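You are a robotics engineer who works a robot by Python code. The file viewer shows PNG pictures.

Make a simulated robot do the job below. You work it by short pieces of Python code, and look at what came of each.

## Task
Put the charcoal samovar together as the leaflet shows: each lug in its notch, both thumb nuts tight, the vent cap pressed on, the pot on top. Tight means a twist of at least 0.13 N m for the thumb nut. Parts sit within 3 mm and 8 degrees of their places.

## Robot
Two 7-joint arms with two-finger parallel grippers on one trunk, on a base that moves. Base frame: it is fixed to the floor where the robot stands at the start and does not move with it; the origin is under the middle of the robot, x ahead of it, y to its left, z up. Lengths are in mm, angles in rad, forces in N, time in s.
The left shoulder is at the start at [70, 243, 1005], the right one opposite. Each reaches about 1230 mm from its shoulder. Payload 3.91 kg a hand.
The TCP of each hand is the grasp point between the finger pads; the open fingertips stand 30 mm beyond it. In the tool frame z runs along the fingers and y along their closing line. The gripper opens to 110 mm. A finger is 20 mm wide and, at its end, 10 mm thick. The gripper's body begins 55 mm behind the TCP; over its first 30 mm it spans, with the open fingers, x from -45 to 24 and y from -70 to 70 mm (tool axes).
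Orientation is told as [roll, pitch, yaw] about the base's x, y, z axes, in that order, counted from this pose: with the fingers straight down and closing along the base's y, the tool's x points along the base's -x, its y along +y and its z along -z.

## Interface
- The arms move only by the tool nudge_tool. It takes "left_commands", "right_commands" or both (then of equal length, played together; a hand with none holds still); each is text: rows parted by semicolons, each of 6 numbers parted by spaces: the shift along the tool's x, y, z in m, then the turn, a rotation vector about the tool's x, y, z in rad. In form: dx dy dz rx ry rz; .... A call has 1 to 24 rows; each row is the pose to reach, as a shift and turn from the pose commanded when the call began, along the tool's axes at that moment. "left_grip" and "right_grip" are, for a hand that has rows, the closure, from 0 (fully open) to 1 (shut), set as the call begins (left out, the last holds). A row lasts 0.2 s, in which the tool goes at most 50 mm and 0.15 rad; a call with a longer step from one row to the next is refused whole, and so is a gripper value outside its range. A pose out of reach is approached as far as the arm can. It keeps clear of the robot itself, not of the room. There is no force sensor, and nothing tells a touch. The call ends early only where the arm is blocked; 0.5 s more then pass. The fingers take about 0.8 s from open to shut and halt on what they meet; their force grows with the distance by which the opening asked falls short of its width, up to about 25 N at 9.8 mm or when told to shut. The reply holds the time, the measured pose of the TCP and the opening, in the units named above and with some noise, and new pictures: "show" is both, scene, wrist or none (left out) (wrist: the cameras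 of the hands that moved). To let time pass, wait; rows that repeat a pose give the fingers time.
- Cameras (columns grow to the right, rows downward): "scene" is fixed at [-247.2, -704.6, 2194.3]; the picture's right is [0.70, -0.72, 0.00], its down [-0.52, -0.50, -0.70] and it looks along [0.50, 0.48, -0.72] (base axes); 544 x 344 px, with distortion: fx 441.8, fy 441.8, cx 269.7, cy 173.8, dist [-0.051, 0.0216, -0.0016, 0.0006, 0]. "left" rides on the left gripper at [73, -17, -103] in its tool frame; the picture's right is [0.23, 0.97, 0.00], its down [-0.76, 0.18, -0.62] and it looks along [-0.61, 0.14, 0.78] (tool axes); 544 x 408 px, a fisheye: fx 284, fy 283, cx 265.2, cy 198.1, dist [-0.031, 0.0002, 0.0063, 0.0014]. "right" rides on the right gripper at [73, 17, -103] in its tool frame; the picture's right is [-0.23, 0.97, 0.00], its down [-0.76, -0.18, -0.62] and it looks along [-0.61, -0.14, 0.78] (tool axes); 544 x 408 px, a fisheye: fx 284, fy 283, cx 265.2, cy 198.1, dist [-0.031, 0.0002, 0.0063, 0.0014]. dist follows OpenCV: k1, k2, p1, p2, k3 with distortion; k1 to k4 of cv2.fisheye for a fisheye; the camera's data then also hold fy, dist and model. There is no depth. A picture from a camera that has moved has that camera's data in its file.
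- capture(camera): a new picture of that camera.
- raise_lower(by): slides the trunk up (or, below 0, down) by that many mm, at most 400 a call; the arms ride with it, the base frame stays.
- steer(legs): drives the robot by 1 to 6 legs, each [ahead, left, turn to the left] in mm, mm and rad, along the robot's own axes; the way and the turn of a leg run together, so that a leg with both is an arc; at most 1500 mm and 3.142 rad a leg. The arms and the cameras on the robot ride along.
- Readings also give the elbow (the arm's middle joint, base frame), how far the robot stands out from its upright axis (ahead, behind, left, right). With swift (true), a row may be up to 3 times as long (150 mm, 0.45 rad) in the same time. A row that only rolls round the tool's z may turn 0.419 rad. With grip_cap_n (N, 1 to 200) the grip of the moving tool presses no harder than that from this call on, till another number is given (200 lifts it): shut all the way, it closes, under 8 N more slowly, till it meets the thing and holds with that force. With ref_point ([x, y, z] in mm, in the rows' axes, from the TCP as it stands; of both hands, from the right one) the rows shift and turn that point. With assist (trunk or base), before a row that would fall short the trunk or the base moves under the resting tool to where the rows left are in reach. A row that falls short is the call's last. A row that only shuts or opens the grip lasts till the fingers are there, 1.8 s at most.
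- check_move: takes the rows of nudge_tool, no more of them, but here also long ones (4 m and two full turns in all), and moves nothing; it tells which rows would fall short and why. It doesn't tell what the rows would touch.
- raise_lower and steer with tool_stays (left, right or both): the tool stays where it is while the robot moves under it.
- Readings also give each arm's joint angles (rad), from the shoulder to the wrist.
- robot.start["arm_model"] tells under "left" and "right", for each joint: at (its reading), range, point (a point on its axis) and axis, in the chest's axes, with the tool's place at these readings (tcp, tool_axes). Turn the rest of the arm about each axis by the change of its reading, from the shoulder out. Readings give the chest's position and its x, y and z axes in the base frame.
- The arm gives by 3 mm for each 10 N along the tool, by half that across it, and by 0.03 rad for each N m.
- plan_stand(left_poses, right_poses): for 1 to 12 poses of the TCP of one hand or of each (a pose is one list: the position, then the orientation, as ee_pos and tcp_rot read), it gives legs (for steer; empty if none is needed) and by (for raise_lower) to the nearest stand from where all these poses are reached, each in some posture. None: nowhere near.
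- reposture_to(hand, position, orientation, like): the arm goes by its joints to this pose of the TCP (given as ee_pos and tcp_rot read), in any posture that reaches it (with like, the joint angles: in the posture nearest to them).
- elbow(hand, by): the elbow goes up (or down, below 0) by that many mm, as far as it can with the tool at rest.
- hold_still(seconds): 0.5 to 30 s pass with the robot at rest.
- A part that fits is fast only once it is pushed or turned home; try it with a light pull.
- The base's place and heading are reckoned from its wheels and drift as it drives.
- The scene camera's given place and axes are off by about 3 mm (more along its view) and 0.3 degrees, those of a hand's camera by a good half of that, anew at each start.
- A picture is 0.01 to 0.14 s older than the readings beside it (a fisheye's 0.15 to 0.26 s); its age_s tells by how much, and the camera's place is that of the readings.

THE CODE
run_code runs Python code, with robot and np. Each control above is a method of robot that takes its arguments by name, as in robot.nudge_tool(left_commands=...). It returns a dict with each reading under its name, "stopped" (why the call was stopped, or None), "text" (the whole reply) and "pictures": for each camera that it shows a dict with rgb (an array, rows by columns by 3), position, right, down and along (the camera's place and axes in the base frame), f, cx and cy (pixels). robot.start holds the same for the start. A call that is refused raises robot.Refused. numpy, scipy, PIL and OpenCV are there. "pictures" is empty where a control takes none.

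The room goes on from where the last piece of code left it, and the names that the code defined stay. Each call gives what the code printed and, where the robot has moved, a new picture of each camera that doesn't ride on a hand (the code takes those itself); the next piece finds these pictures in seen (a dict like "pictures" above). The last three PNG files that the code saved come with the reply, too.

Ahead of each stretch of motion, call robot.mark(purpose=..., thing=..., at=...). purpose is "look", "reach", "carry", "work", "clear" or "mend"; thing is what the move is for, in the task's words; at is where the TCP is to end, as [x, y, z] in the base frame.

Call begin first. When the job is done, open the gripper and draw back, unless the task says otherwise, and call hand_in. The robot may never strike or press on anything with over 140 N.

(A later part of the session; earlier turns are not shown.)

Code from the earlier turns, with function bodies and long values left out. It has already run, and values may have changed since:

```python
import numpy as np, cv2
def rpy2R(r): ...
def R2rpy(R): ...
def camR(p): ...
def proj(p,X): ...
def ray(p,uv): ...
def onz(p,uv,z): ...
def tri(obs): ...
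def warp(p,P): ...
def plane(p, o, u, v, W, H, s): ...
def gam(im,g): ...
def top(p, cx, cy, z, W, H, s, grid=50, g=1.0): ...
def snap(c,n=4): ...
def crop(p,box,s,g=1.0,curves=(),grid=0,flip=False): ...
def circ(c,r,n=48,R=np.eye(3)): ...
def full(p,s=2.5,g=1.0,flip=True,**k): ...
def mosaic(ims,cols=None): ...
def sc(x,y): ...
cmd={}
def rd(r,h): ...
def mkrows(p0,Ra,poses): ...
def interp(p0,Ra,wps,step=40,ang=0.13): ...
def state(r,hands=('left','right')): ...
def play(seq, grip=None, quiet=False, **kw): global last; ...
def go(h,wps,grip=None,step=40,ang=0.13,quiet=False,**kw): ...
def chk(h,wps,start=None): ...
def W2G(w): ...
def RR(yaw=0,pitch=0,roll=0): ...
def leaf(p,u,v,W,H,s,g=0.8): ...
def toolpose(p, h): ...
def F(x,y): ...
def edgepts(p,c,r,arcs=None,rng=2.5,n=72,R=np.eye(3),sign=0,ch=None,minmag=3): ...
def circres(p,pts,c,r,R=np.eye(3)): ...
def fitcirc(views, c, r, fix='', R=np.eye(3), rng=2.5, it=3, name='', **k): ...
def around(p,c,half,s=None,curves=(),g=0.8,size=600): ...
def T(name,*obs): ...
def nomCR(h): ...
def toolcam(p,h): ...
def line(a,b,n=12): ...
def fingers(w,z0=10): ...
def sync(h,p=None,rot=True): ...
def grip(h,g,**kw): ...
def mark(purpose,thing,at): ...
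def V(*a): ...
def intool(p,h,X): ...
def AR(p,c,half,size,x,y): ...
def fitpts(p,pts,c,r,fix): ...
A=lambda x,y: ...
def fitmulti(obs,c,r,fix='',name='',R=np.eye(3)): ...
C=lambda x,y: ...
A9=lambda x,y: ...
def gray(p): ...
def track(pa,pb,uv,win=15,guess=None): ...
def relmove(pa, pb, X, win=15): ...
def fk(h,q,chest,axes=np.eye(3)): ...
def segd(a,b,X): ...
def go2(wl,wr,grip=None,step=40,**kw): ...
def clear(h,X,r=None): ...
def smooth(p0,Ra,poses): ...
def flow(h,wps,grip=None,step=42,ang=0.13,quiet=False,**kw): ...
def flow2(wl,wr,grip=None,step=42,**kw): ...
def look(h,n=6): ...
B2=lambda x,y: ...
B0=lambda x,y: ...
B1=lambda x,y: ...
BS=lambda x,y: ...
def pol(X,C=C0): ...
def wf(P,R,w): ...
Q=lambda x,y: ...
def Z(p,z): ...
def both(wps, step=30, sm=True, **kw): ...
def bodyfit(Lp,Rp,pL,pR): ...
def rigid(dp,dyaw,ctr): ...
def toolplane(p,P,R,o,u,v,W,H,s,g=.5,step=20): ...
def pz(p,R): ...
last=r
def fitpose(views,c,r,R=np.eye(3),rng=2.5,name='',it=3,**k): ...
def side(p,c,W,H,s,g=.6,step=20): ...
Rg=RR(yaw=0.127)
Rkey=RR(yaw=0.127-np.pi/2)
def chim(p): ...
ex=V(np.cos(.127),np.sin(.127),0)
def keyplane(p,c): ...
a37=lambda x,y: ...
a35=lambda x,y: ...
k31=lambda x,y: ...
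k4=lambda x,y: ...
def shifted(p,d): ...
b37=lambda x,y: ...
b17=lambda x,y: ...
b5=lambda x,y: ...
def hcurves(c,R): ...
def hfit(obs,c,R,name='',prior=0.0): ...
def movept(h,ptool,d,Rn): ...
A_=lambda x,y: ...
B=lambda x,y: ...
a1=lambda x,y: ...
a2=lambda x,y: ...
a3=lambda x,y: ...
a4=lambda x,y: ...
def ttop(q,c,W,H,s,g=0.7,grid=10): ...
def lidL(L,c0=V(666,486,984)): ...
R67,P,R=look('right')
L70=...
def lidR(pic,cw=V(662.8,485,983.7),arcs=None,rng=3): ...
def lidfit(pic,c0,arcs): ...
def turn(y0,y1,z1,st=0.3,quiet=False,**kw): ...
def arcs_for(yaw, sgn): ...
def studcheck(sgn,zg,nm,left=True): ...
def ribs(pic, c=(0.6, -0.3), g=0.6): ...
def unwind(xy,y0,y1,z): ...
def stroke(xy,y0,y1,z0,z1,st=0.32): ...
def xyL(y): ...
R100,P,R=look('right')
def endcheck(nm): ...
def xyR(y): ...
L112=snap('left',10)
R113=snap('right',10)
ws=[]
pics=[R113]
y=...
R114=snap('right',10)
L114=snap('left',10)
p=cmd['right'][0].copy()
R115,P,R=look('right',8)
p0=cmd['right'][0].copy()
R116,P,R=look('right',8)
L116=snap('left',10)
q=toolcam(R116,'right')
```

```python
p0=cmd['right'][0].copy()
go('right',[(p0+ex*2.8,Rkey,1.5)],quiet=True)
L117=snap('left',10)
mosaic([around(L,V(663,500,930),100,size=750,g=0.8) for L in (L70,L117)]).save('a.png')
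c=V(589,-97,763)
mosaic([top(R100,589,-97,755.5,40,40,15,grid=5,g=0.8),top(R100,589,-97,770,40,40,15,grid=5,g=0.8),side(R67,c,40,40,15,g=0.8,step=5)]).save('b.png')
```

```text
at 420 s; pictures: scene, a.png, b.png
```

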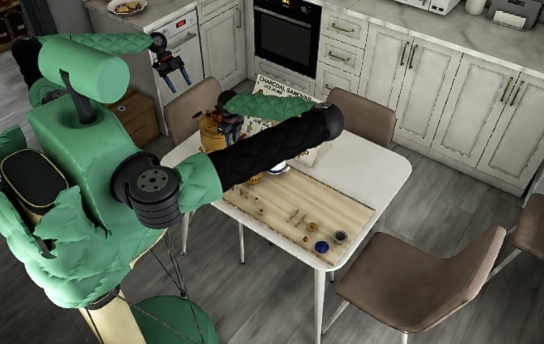

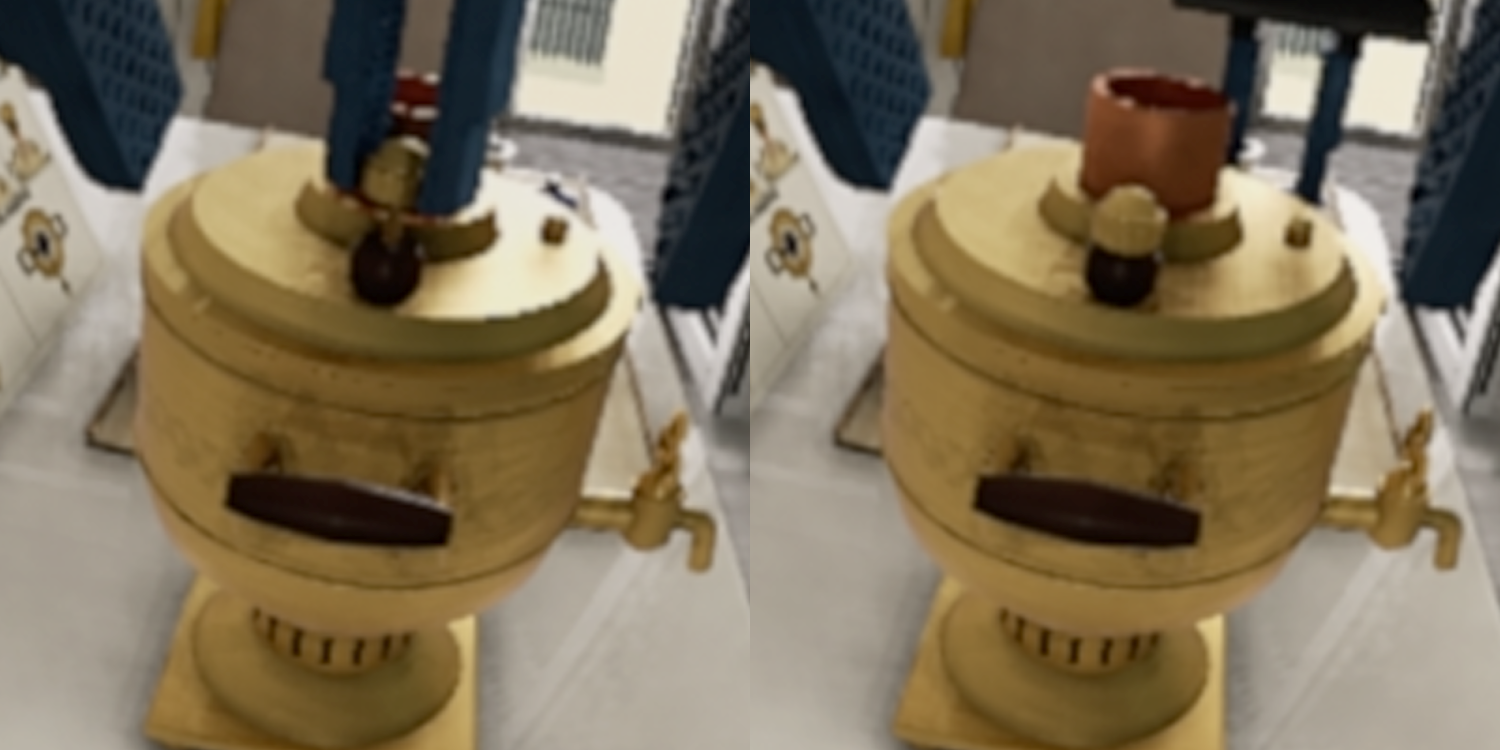

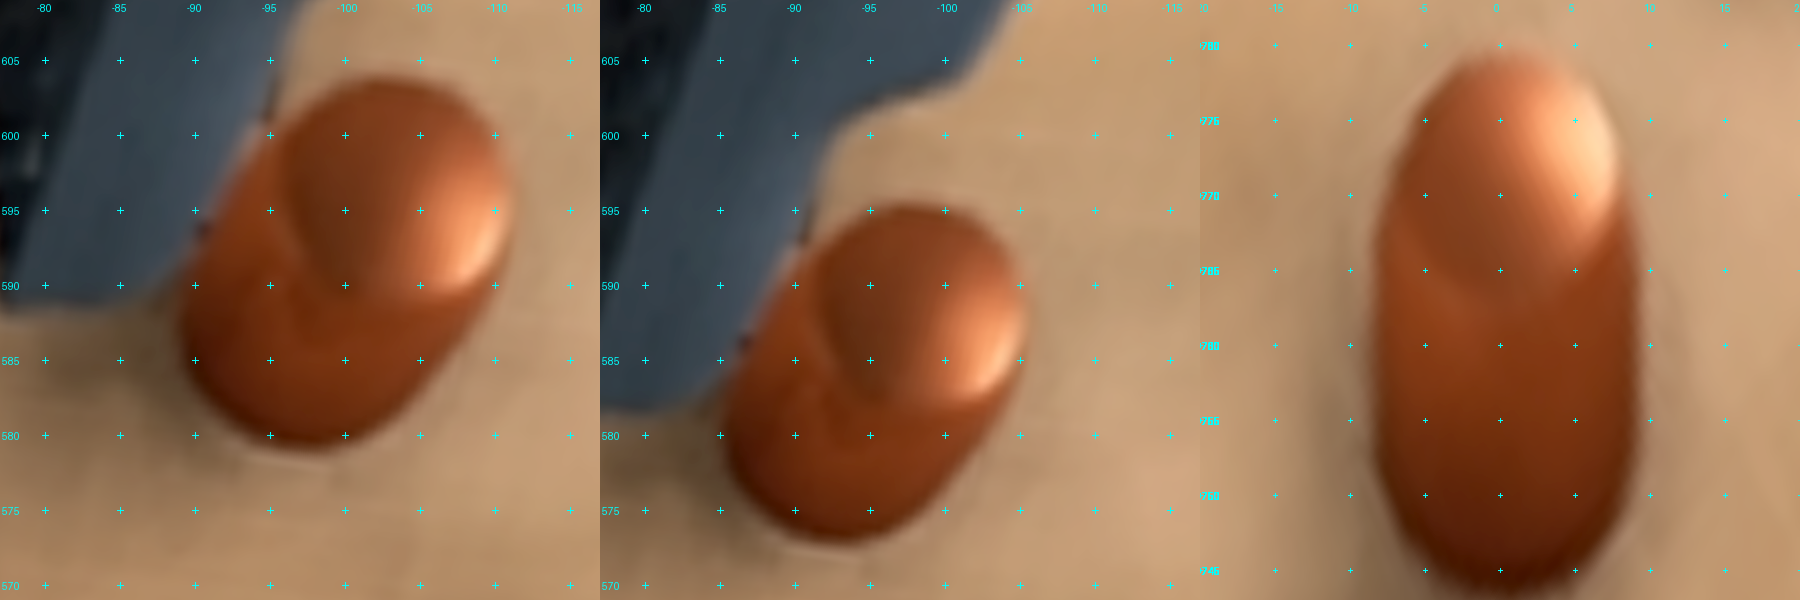

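```python
p0=cmd['right'][0].copy()
VC=V(587.0,-97.6,0)
mark('reach','vent cap',Z(VC,788))
flow('right',[(p0-ex*14+V(0,0,2),Rkey,14),(V(606,310,995),RR(-1.3),44,0.15),(V(596,80,940),RR(-0.55),46,0.15),(V(588,-80,865),RR(0.05),46,0.15),(Z(VC,818),Rg,28,0.15)])
robot.hold_still(seconds=0.5)
R118,P,R=look('right'); L118=snap('left',10)
q=toolcam(R118,'right')
zb=818-786.7+31.6
mosaic([ttop(q,V(0,0,z),36,36,20,grid=5,g=0.9) for z in (zb,zb-16)]).save('a.png'); print(zb)
mosaic([around(L,V(663,500,930),100,size=750,g=0.8) for L in (L70,L118)]).save('c.png')
full(R118,g=0.8).save('b.png')
```

```text
right pos [587.  -96.6 817.1] rpy [0.002 0.    0.127] w 27.8 | dev [ 0.   1.  -0.9] [0.002 0.    0.   ] | q [ 1.48  1.04 -2.18  2.02 -1.97  0.98 -2.15] elb [ 368. -450. 1301.]
t 423.9 chest [10.7, 244.3, 1348.3] stopped None
62.899999999999956
at 424 s; pictures: scene, a.png, c.png, b.png
```

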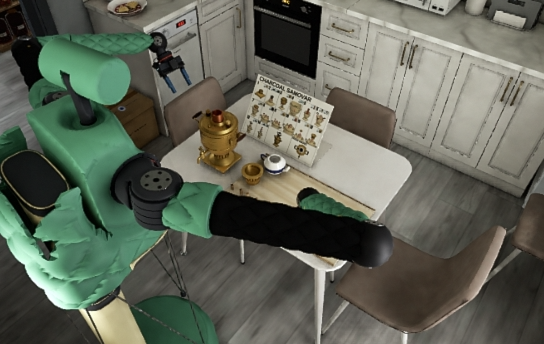

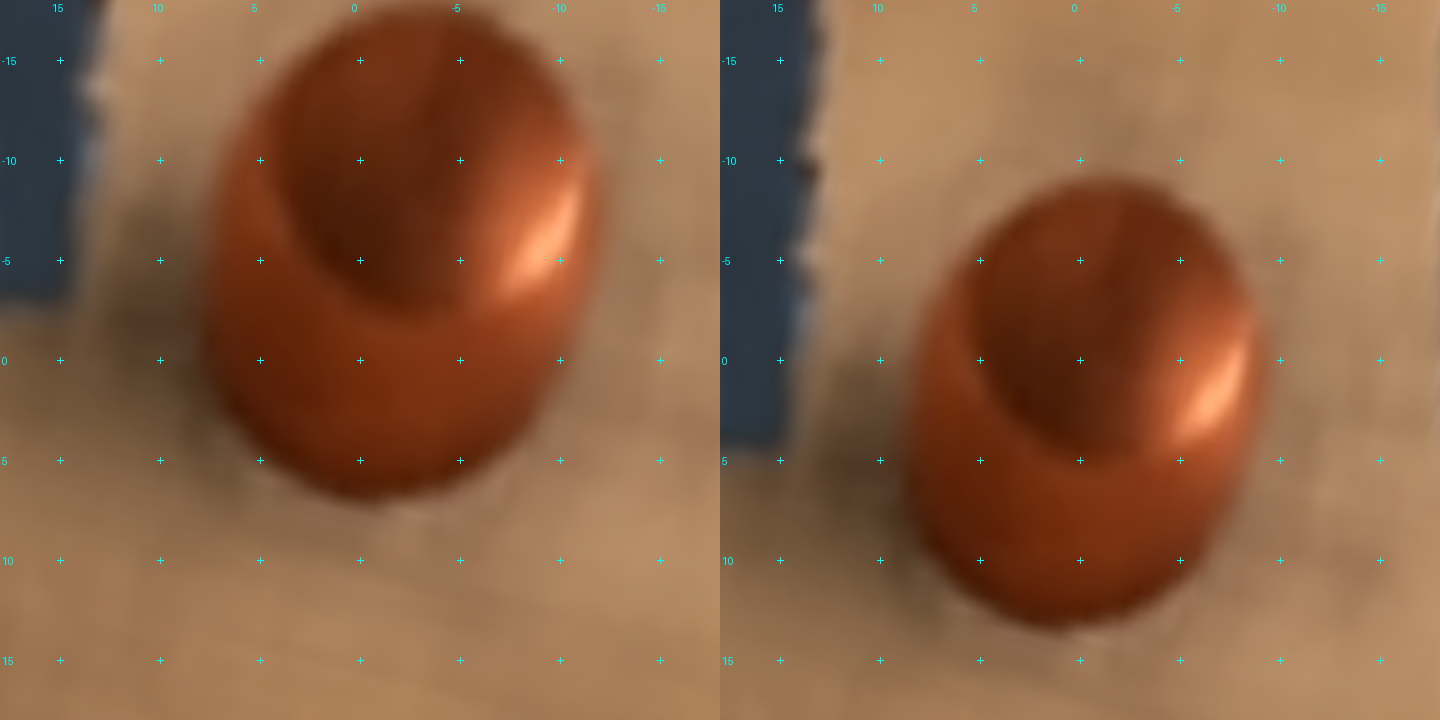

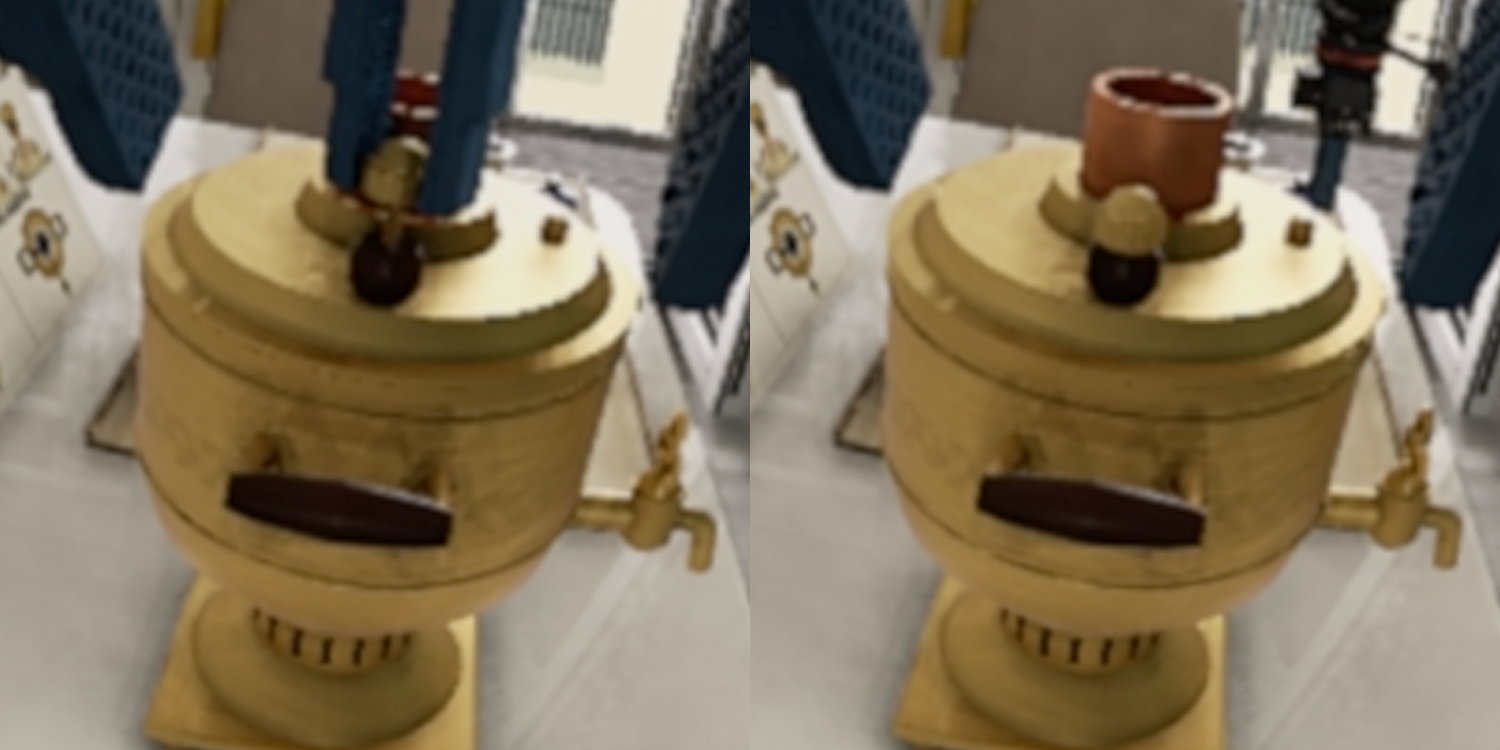

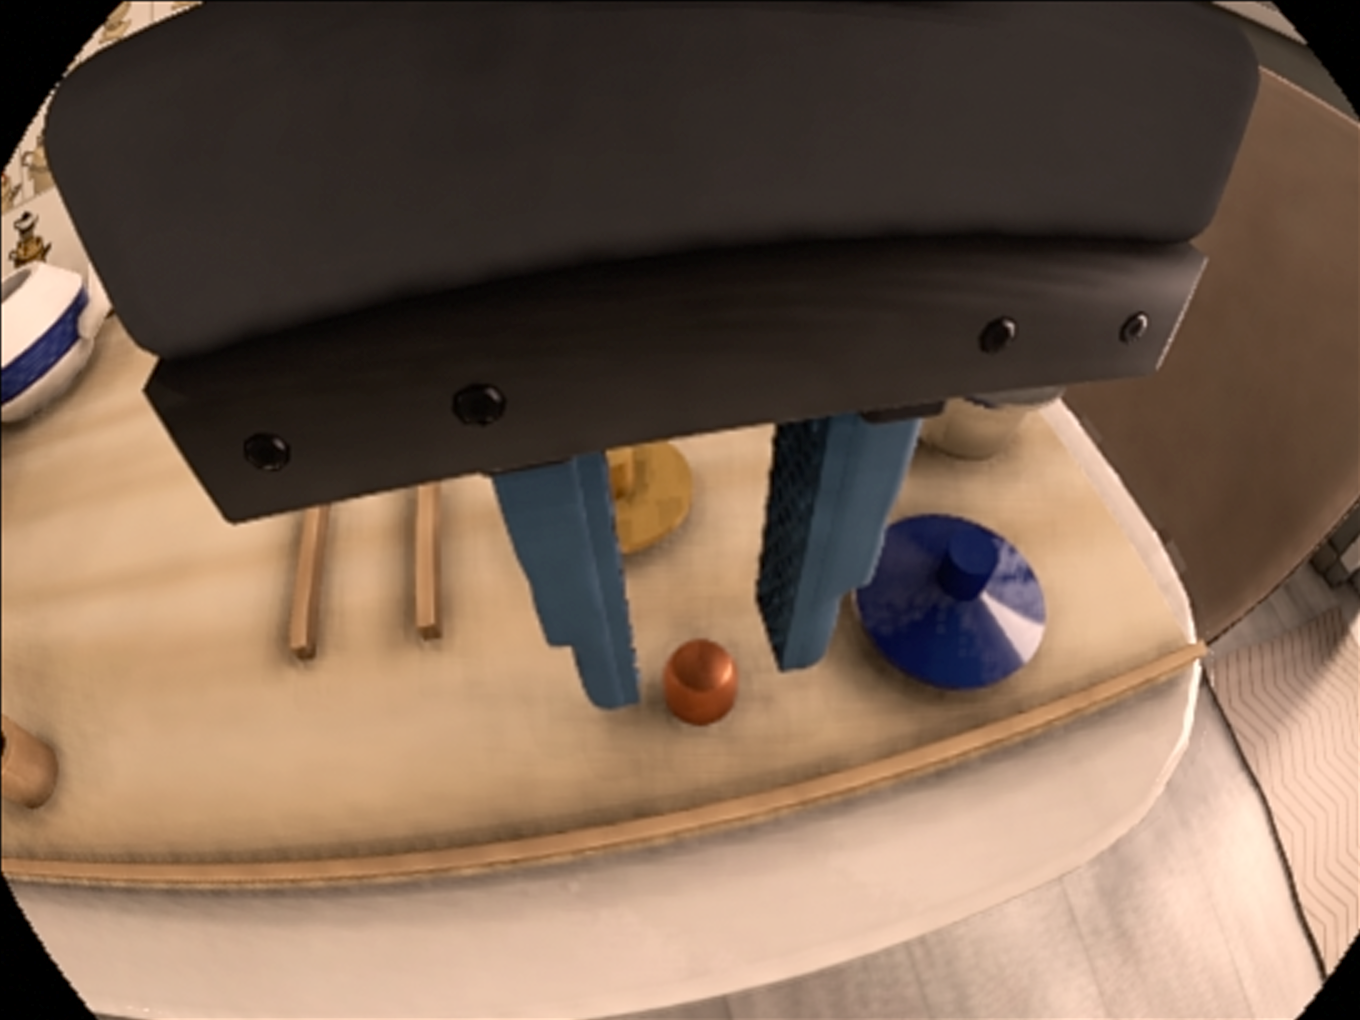

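```python
p=Z(cmd['right'][0]+Rg@V(-2.7,-1.2,0),789.2)
go('right',[(p+V(0,0,16),Rg,14),(p,Rg,8)],quiet=True)
grip('right',1,grip_cap_n=200)
robot.hold_still(seconds=0.5)
R119=snap('right',8)
w=last['right_gripper_width']; assert 14<w<20
NP=V(663.2,485,0)-55*V(np.cos(0.1),np.sin(0.1),0); print(NP)
mark('carry','vent cap',Z(NP,1018))
wps=[(Z(p,803),Rg,14),(V(589,-85,870),Rg,36),(V(598,150,1000),Rg,46),(V(605,400,1066),Rg,46),(Z(NP,1066),Rg,30),(Z(NP,1056),Rg,10)]
flow('right',wps)
robot.hold_still(seconds=0.5)
R120,P,R=look('right',10); q=toolcam(R120,'right'); L120=snap('left',10)
full(R120,g=0.8).save('b.png')
mosaic([ttop(toolcam(R119,'right'),V(0,0,34.1),36,44,18,grid=5,g=0.7),ttop(q,V(0,0,34.1),36,44,18,grid=5,g=0.7),around(L120,Z(NP,1010),36,size=792,g=0.8)]).save('a.png')
```

```text
right pos [588.6 -96.4 788.1] rpy [0.001 0.002 0.127] w 17.2 | dev [-1.2  2.  -1.1] [ 0.001  0.002 -0.   ] | q [ 1.43  1.02 -2.18  1.97 -1.99  0.95 -2.14] elb [ 379. -442. 1282.]
t 426.0 chest [10.8, 244.4, 1348.3] stopped None
[608.47477091 479.50916208   0.        ]
right pos [ 609.1  481.2 1054.5] rpy [ 0.001 -0.002  0.127] w 17.2 | dev [ 0.6  1.7 -1.5] [ 0.001 -0.002  0.   ] | q [ 1.62  0.1  -1.81  1.77 -1.58  1.32 -1.59] elb [ 614.  -12. 1374.]
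t 431.3 chest [12.2, 251.7, 1355.1] stopped None
at 432 s; pictures: scene, b.png
```

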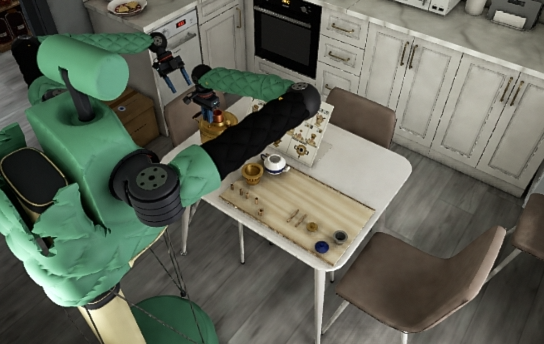

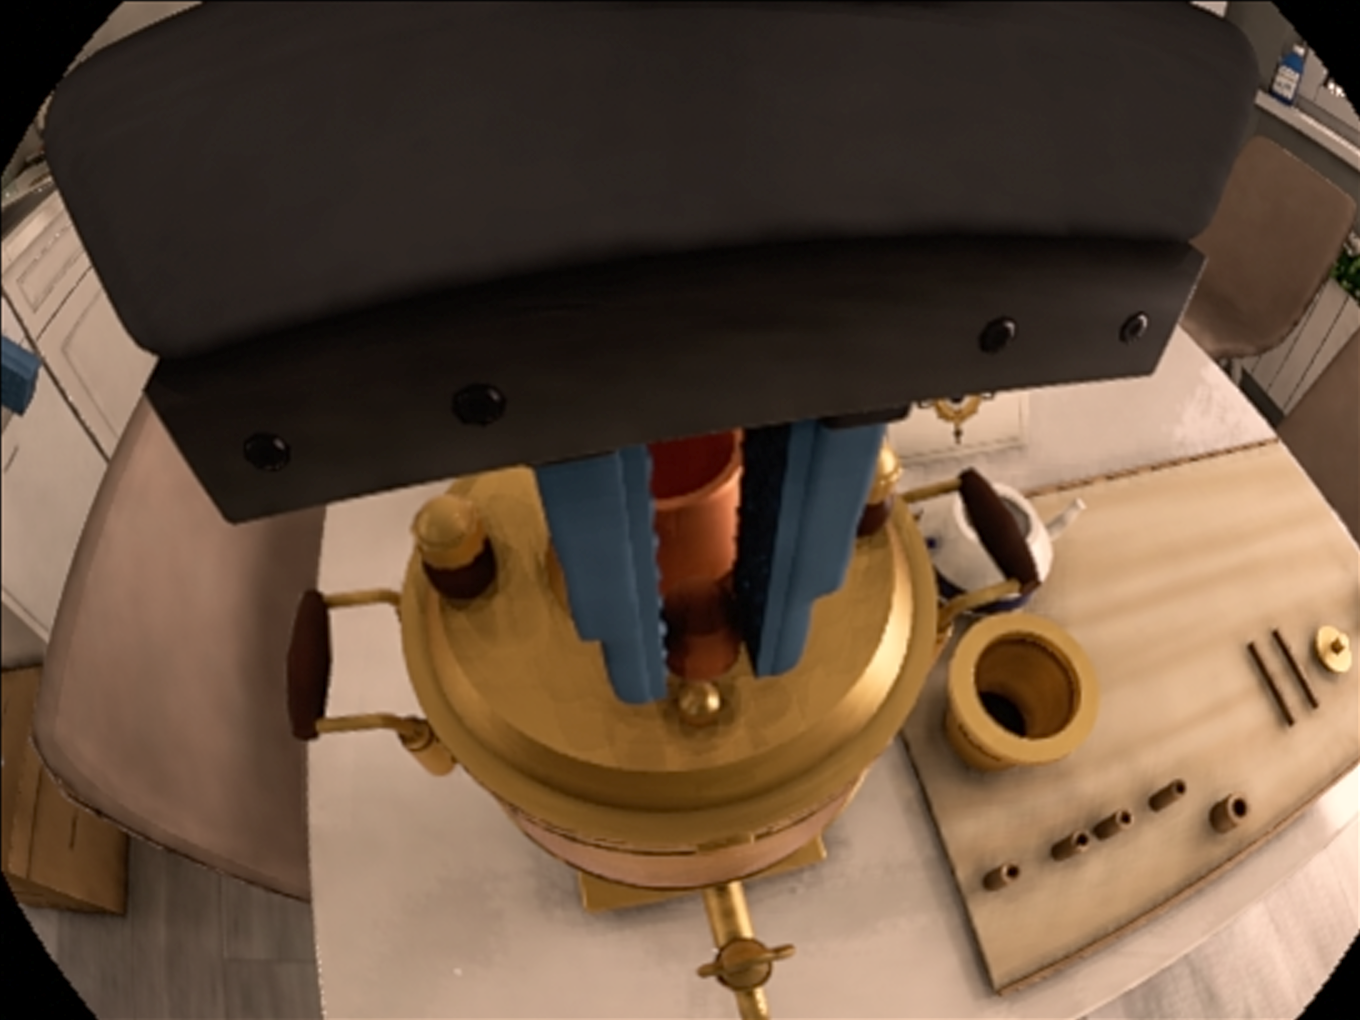

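```python
c1=lidfit(R120,V(-55,0,71),[(-85,85)])
zt=c1[2]
mosaic([ttop(toolcam(R119,'right'),V(0,0,34.1),36,44,16,grid=5,g=0.7),ttop(q,V(0,0,34.1),36,44,16,grid=5,g=0.6),ttop(q,V(0,0,zt),36,44,16,grid=5,g=0.8)]).save('a.png')
cL=lidL(L120,V(666,481,983.3)); npL=cL-55*V(np.cos(0.1),np.sin(0.1),0)
side(L120,npL+V(0,0,30),50,80,12,g=0.8,step=5).save('b.png')
around(q,c1+V(88,0,14),40,size=800,g=0.8).save('c.png')
```

```text
lid rim (tool) c [-53.8  -2.3  85.2] r 88.4 n [30] res 0.57
lid top (tool) c [-55.5  -2.3  70.8] r 71.3 n [34] res 0.10
lid top L c [668.2 479.7 982.5] r 71.3 n [39] res 0.13
at 432 s; pictures: a.png, b.png, c.png
```

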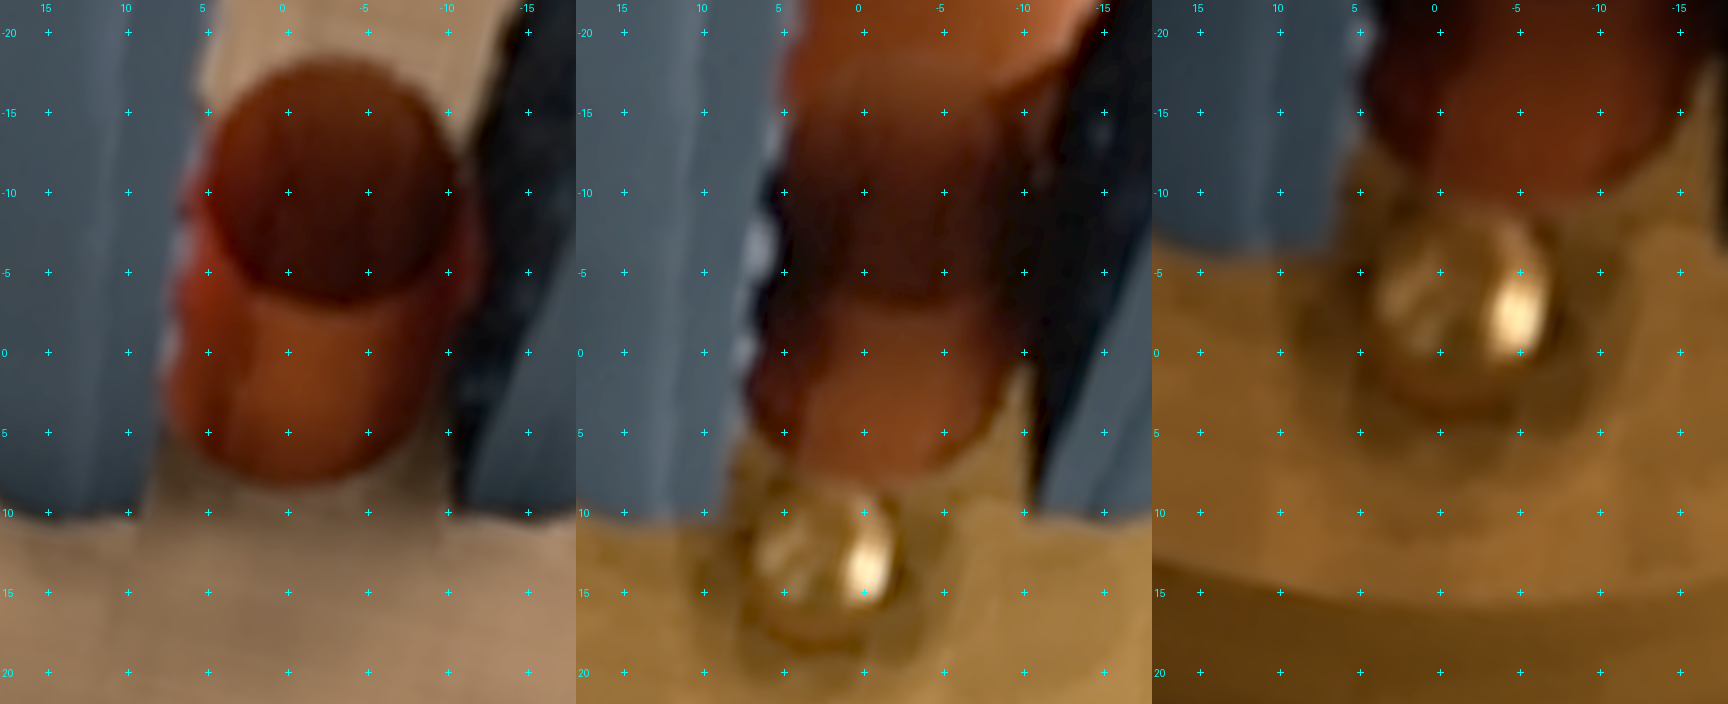

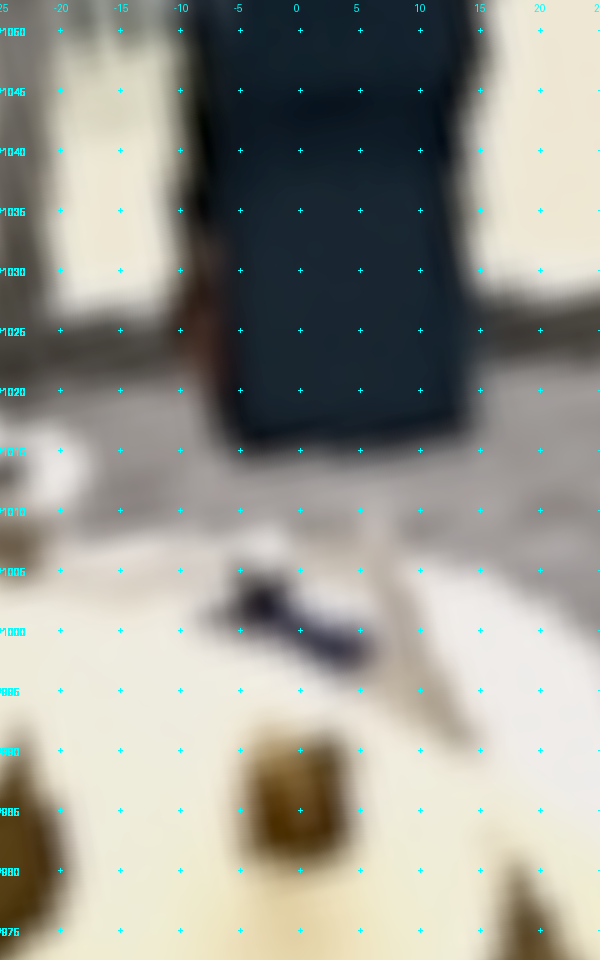

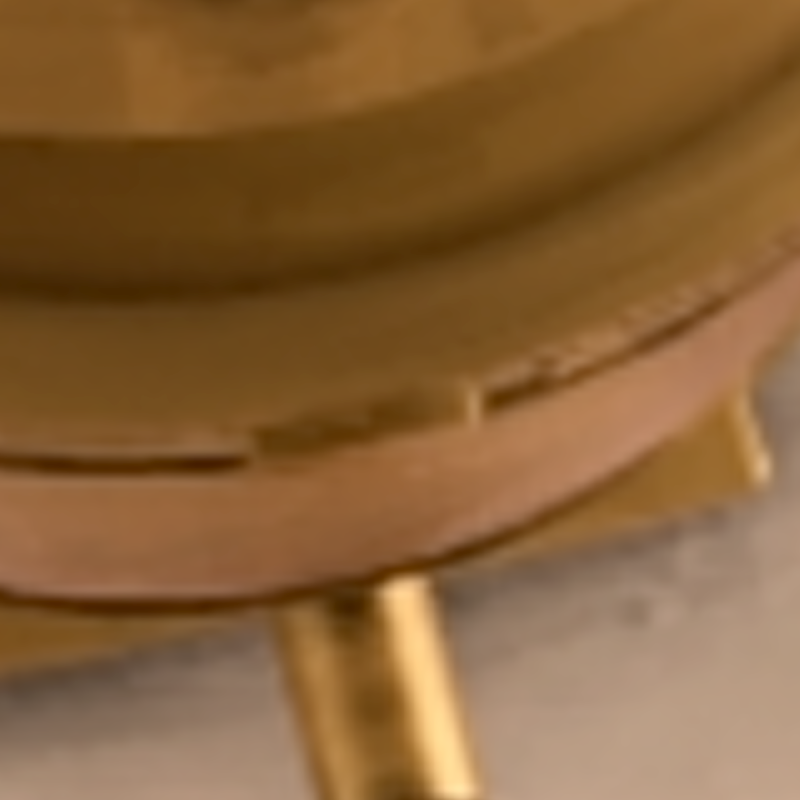

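```python
vecN=V(-0.6,-0.9,70.8)-c1
p=cmd['right'][0]+Rg@V(0,-0.6,0)
go('right',[(Z(p,1038),Rg,9),(Z(p,1031.5),Rg,6.5)])
robot.hold_still(seconds=0.5)
R121,P,R=look('right',10); q=toolcam(R121,'right'); L121=snap('left',10)
c2,_=fitcirc([(q,[(-70,-18),(18,70)])],c1+V(0,0.6,-24.5),71.3,fix='r',name='lid top',rng=2)
print('nipple',c2+vecN)
cL=lidL(L121,V(668,480,982.6)); npL=cL-55*V(np.cos(0.1),np.sin(0.1),0)
mosaic([ttop(q,V(0,0,34.1),36,44,18,grid=5,g=0.6),side(L121,npL+V(0,0,20),40,50,16,g=0.8,step=5)]).save('a.png')
```

```text
right pos [ 608.6  479.7 1030.4] rpy [0.    0.    0.124] w 17.2 | dev [ 0.   0.8 -1.1] [ 0.     0.    -0.003] | q [ 1.59  0.09 -1.83  1.76 -1.61  1.31 -1.58] elb [ 617.  -13. 1357.]
t 433.1 chest [12.3, 251.6, 1355.1] stopped None
lid top c [-57.2  -1.4  46.3] r 71.3 n [21] res 0.10
nipple [-2.27508559e+00 -3.05410245e-02  4.63162218e+01]
lid top L c [668.4 479.6 982.5] r 71.3 n [39] res 0.12
at 434 s; pictures: scene, a.png
```

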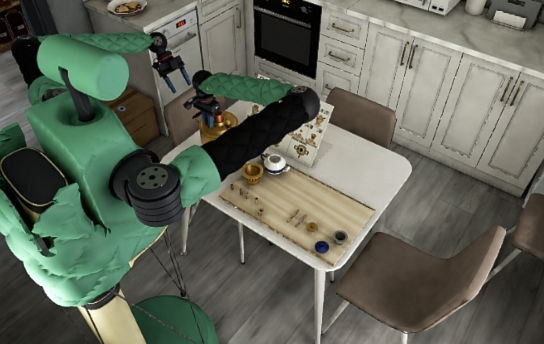

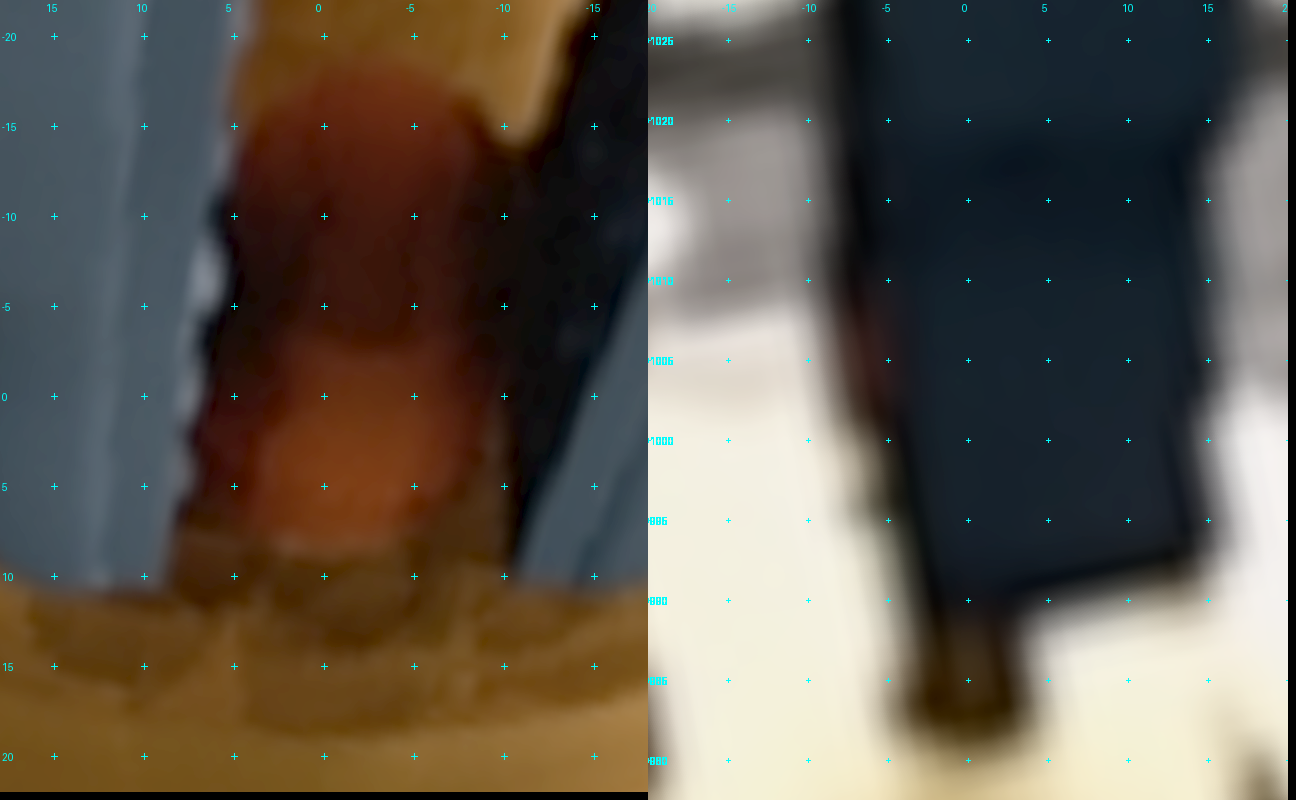

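```python
p=cmd['right'][0]+Rg@V(-1.8,0.2,0)
play({'right':[(Z(p,1031.5),Rg),(Z(p,1031),Rg),(Z(p,1029),Rg),(Z(p,1027),Rg),(Z(p,1025),Rg),(Z(p,1023),Rg)]})
robot.hold_still(seconds=0.5)
R122,P,R=look('right',10); q=toolcam(R122,'right'); L122=snap('left',10)
c3,_=fitcirc([(q,[(-65,-18),(18,65)])],c2+V(1.8,-0.2,-8),71.3,fix='r',name='lid top',rng=2)
print('nipple',c3+vecN)
cL=lidL(L122,V(668,480,982.6)); npL=cL-55*V(np.cos(0.1),np.sin(0.1),0)
mosaic([ttop(q,V(0,0,34.1),36,44,18,grid=5,g=0.6),side(L122,npL+V(0,0,20),40,50,16,g=0.8,step=5)]).save('a.png')
```

```text
right pos [ 610.1  480.3 1022.2] rpy [0.    0.    0.124] w 17.2 | dev [-0.2  1.  -0.8] [ 0.     0.    -0.003] | q [ 1.58  0.09 -1.84  1.76 -1.62  1.3  -1.59] elb [ 614.   -9. 1351.]
t 435.1 chest [12.1, 251.4, 1355.1] stopped None
lid top c [-54.7  -2.1  38.2] r 71.3 n [17] res 0.09
nipple [ 0.16862607 -0.69010411 38.19713883]
lid top L c [668.4 478.7 982.2] r 71.3 n [40] res 0.10
at 436 s; pictures: scene, a.png
```

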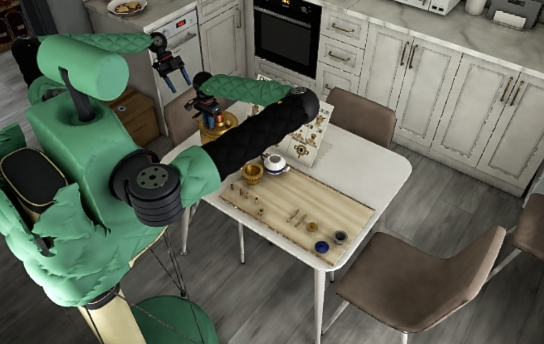

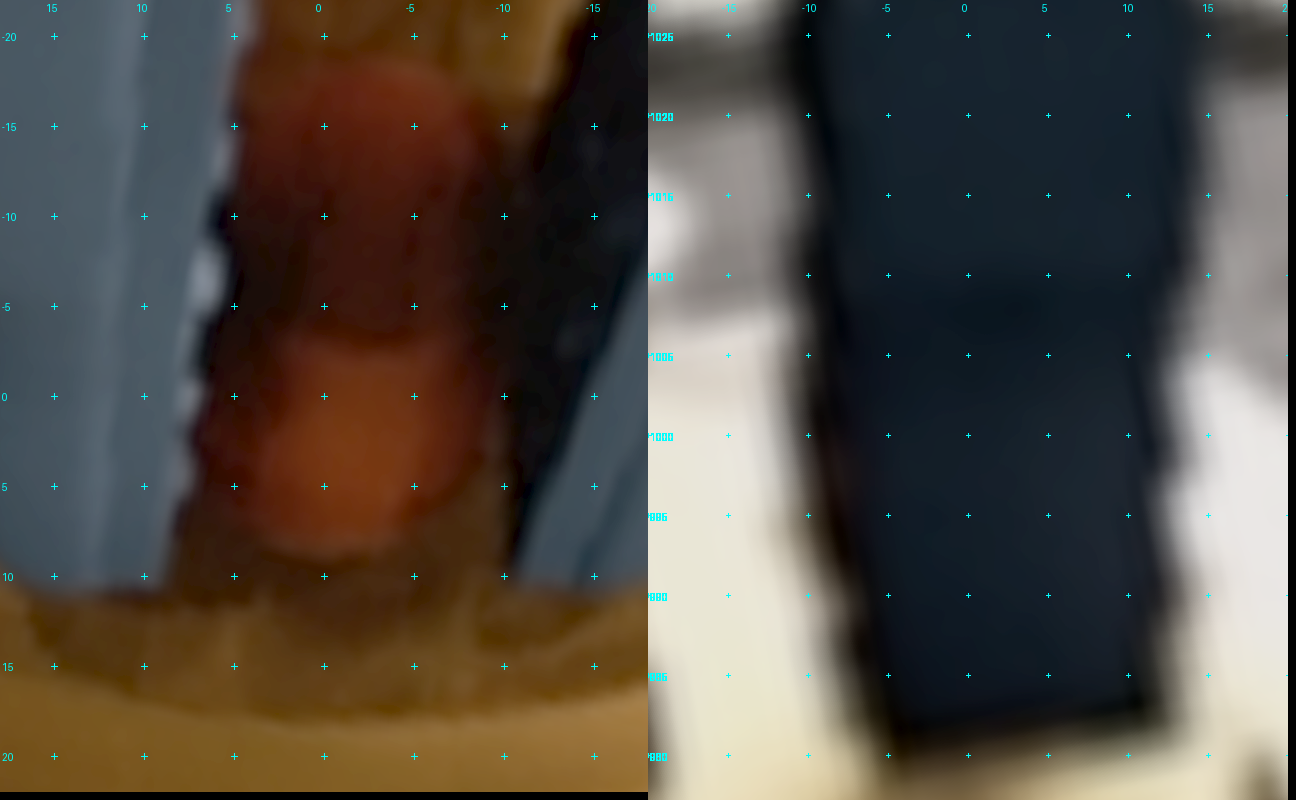

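```python
p=cmd['right'][0]+Rg@V(0.4,-0.2,0)
mark('work','vent cap',Z(p,1016))
go('right',[(Z(p,1016),Rg,1.8)])
robot.hold_still(seconds=0.5)
R123,P,R=look('right',10); q=toolcam(R123,'right'); L123=snap('left',10)
c4,_=fitcirc([(q,[(-62,-18),(18,62)])],c3+V(-0.4,0.2,-3),71.3,fix='r',name='lid top',rng=2)
print('nipple',c4+vecN)
cL=lidL(L123,V(668,480,982.6)); npL=cL-55*V(np.cos(0.1),np.sin(0.1),0)
mosaic([ttop(q,V(0,0,34.1),36,44,18,grid=5,g=0.6),side(L123,npL+V(0,0,20),40,50,16,g=0.8,step=5)]).save('a.png')
```

```text
right pos [ 611.9  479.1 1017.1] rpy [ 0.    -0.001  0.125] w 17.2 | dev [2.  0.  1.1] [ 0.    -0.001 -0.002] | q [ 1.58  0.09 -1.84  1.75 -1.62  1.3  -1.59] elb [ 614.   -7. 1348.]
t 436.6 chest [11.0, 249.2, 1354.5] stopped None
lid top c [-55.2  -2.1  34. ] r 71.3 n [17] res 0.09
nipple [-0.35862576 -0.70919286 34.04897956]
lid top L c [668.4 478.8 982.2] r 71.3 n [39] res 0.12
at 437 s; pictures: scene, a.png
```

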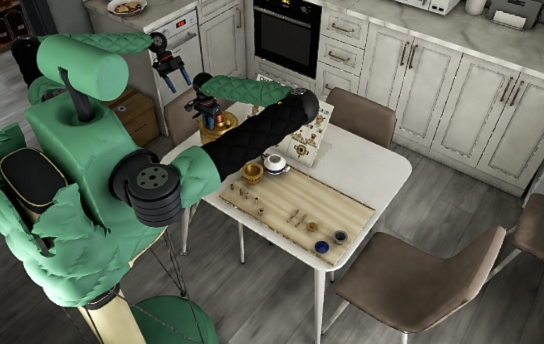

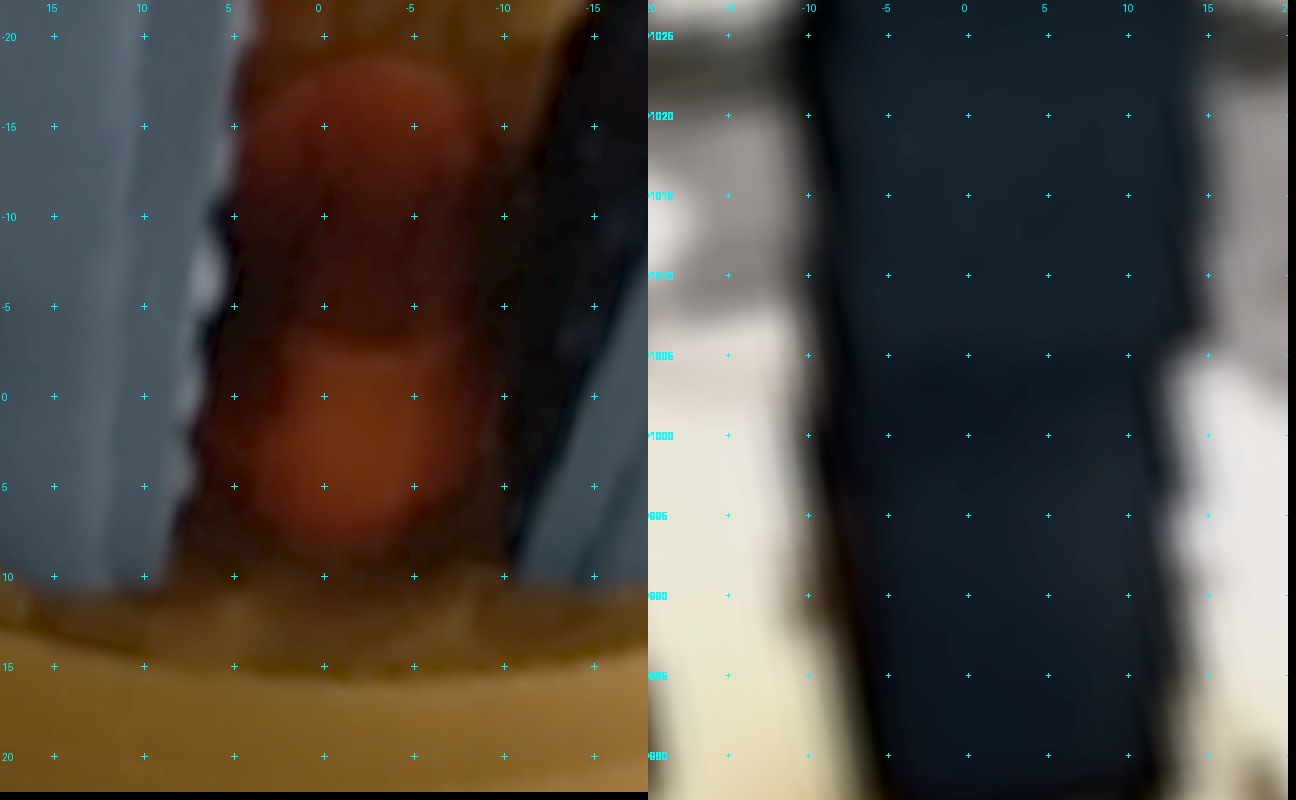

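```python
p=cmd['right'][0]+V(0.5,0,0)
go('right',[(Z(p,1012),Rg,1.4)])
robot.hold_still(seconds=0.5)
R124,P,R=look('right',10); q=toolcam(R124,'right'); L124=snap('left',10)
c5,_=fitcirc([(q,[(-62,-18),(18,62)])],c4+V(0,0,-0.5),71.3,fix='r',name='lid top',rng=2)
print('nipple',c5+vecN)
cL=lidL(L124,V(668,480,982.6))
mosaic([ttop(toolcam(x,'right'),V(-4,0,34.1),30,36,22,grid=5,g=0.5) for x in (R123,R124)]).save('a.png')
mosaic([around(L,V(663,500,930),100,size=750,g=0.8) for L in (L120,L124)]).save('c.png')
```

```text
right pos [ 611.9  479.2 1017. ] rpy [0.001 0.001 0.125] w 17.1 | dev [1.5 0.1 5. ] [ 0.001  0.001 -0.002] | q [ 1.58  0.09 -1.84  1.75 -1.62  1.3  -1.59] elb [ 613.  -10. 1350.]
t 437.9 chest [8.6, 249.2, 1355.5] stopped None
lid top c [-55.1  -2.1  33.7] r 71.3 n [17] res 0.09
nipple [-0.25719958 -0.68708553 33.75735919]
lid top L c [668.6 478.3 982.1] r 71.3 n [38] res 0.12
at 438 s; pictures: scene, a.png, c.png
```

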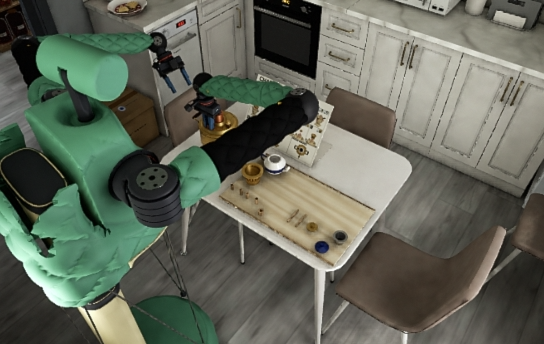

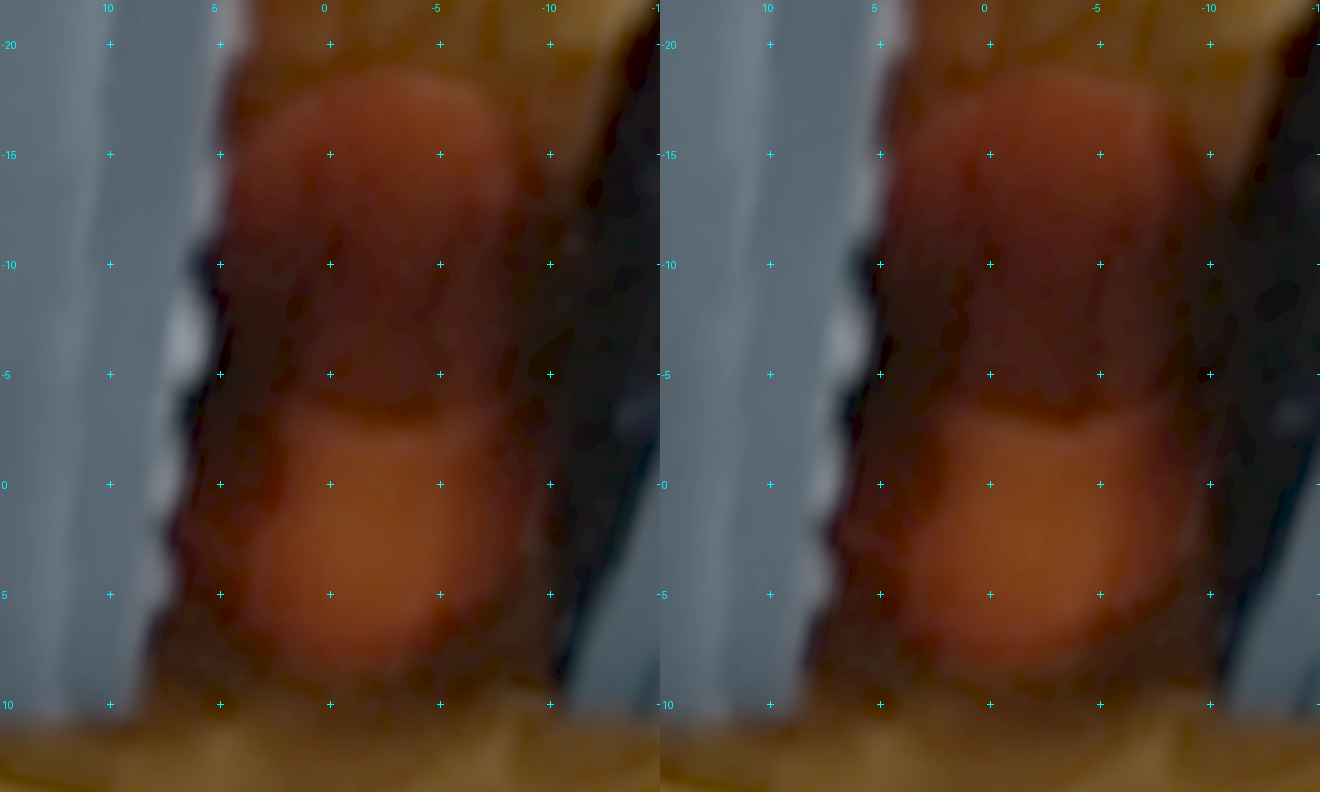

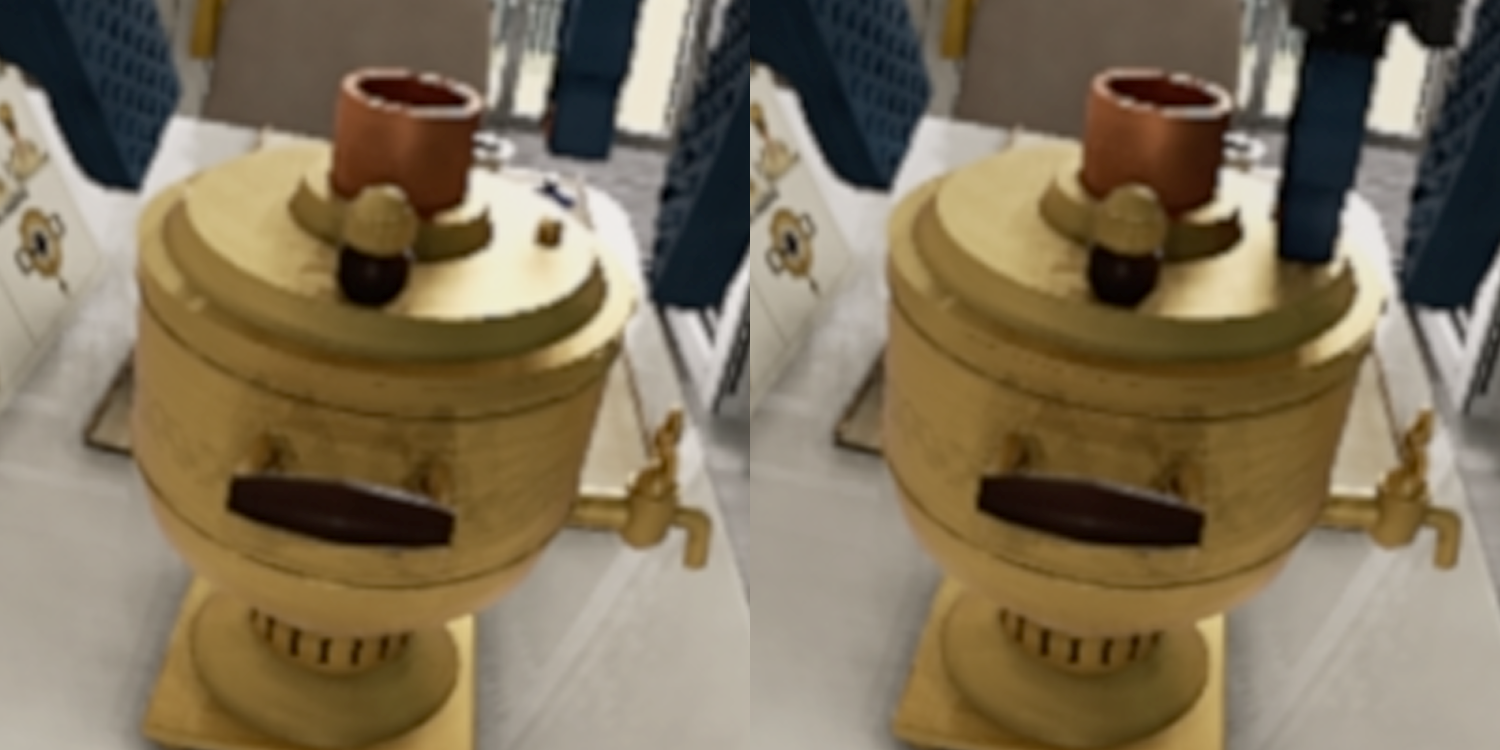

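```python
p=cmd['right'][0].copy()
go('right',[(Z(p,1018),Rg,3),(Z(p,1021.3),Rg,1.7)])
robot.hold_still(seconds=0.5)
R125,P,R=look('right',10); q=toolcam(R125,'right'); L125=snap('left',10)
c6,_=fitcirc([(q,[(-62,-18),(18,62)])],c5+V(0,0,1),71.3,fix='r',name='lid top',rng=2.5)
cL=lidL(L125,V(668,480,982.6))
mosaic([ttop(toolcam(x,'right'),V(0,0,34.1),30,44,18,grid=5,g=0.5) for x in (R124,R125)]).save('a.png')
mosaic([around(L,V(640,500,970),60,size=750,g=0.8) for L in (L124,L125)]).save('c.png')
```

```text
right pos [ 610.1  480.2 1020.1] rpy [0.002 0.001 0.125] w 17.0 | dev [-0.3  1.1 -1.2] [ 0.002  0.001 -0.002] | q [ 1.58  0.09 -1.84  1.76 -1.62  1.3  -1.59] elb [ 615.  -12. 1350.]
t 439.7 chest [12.0, 249.9, 1355.9] stopped None
lid top c [-54.6  -1.6  36.5] r 71.3 n [16] res 0.10
lid top L c [668.4 479.2 982.5] r 71.3 n [40] res 0.13
at 440 s; pictures: scene, a.png, c.png
```

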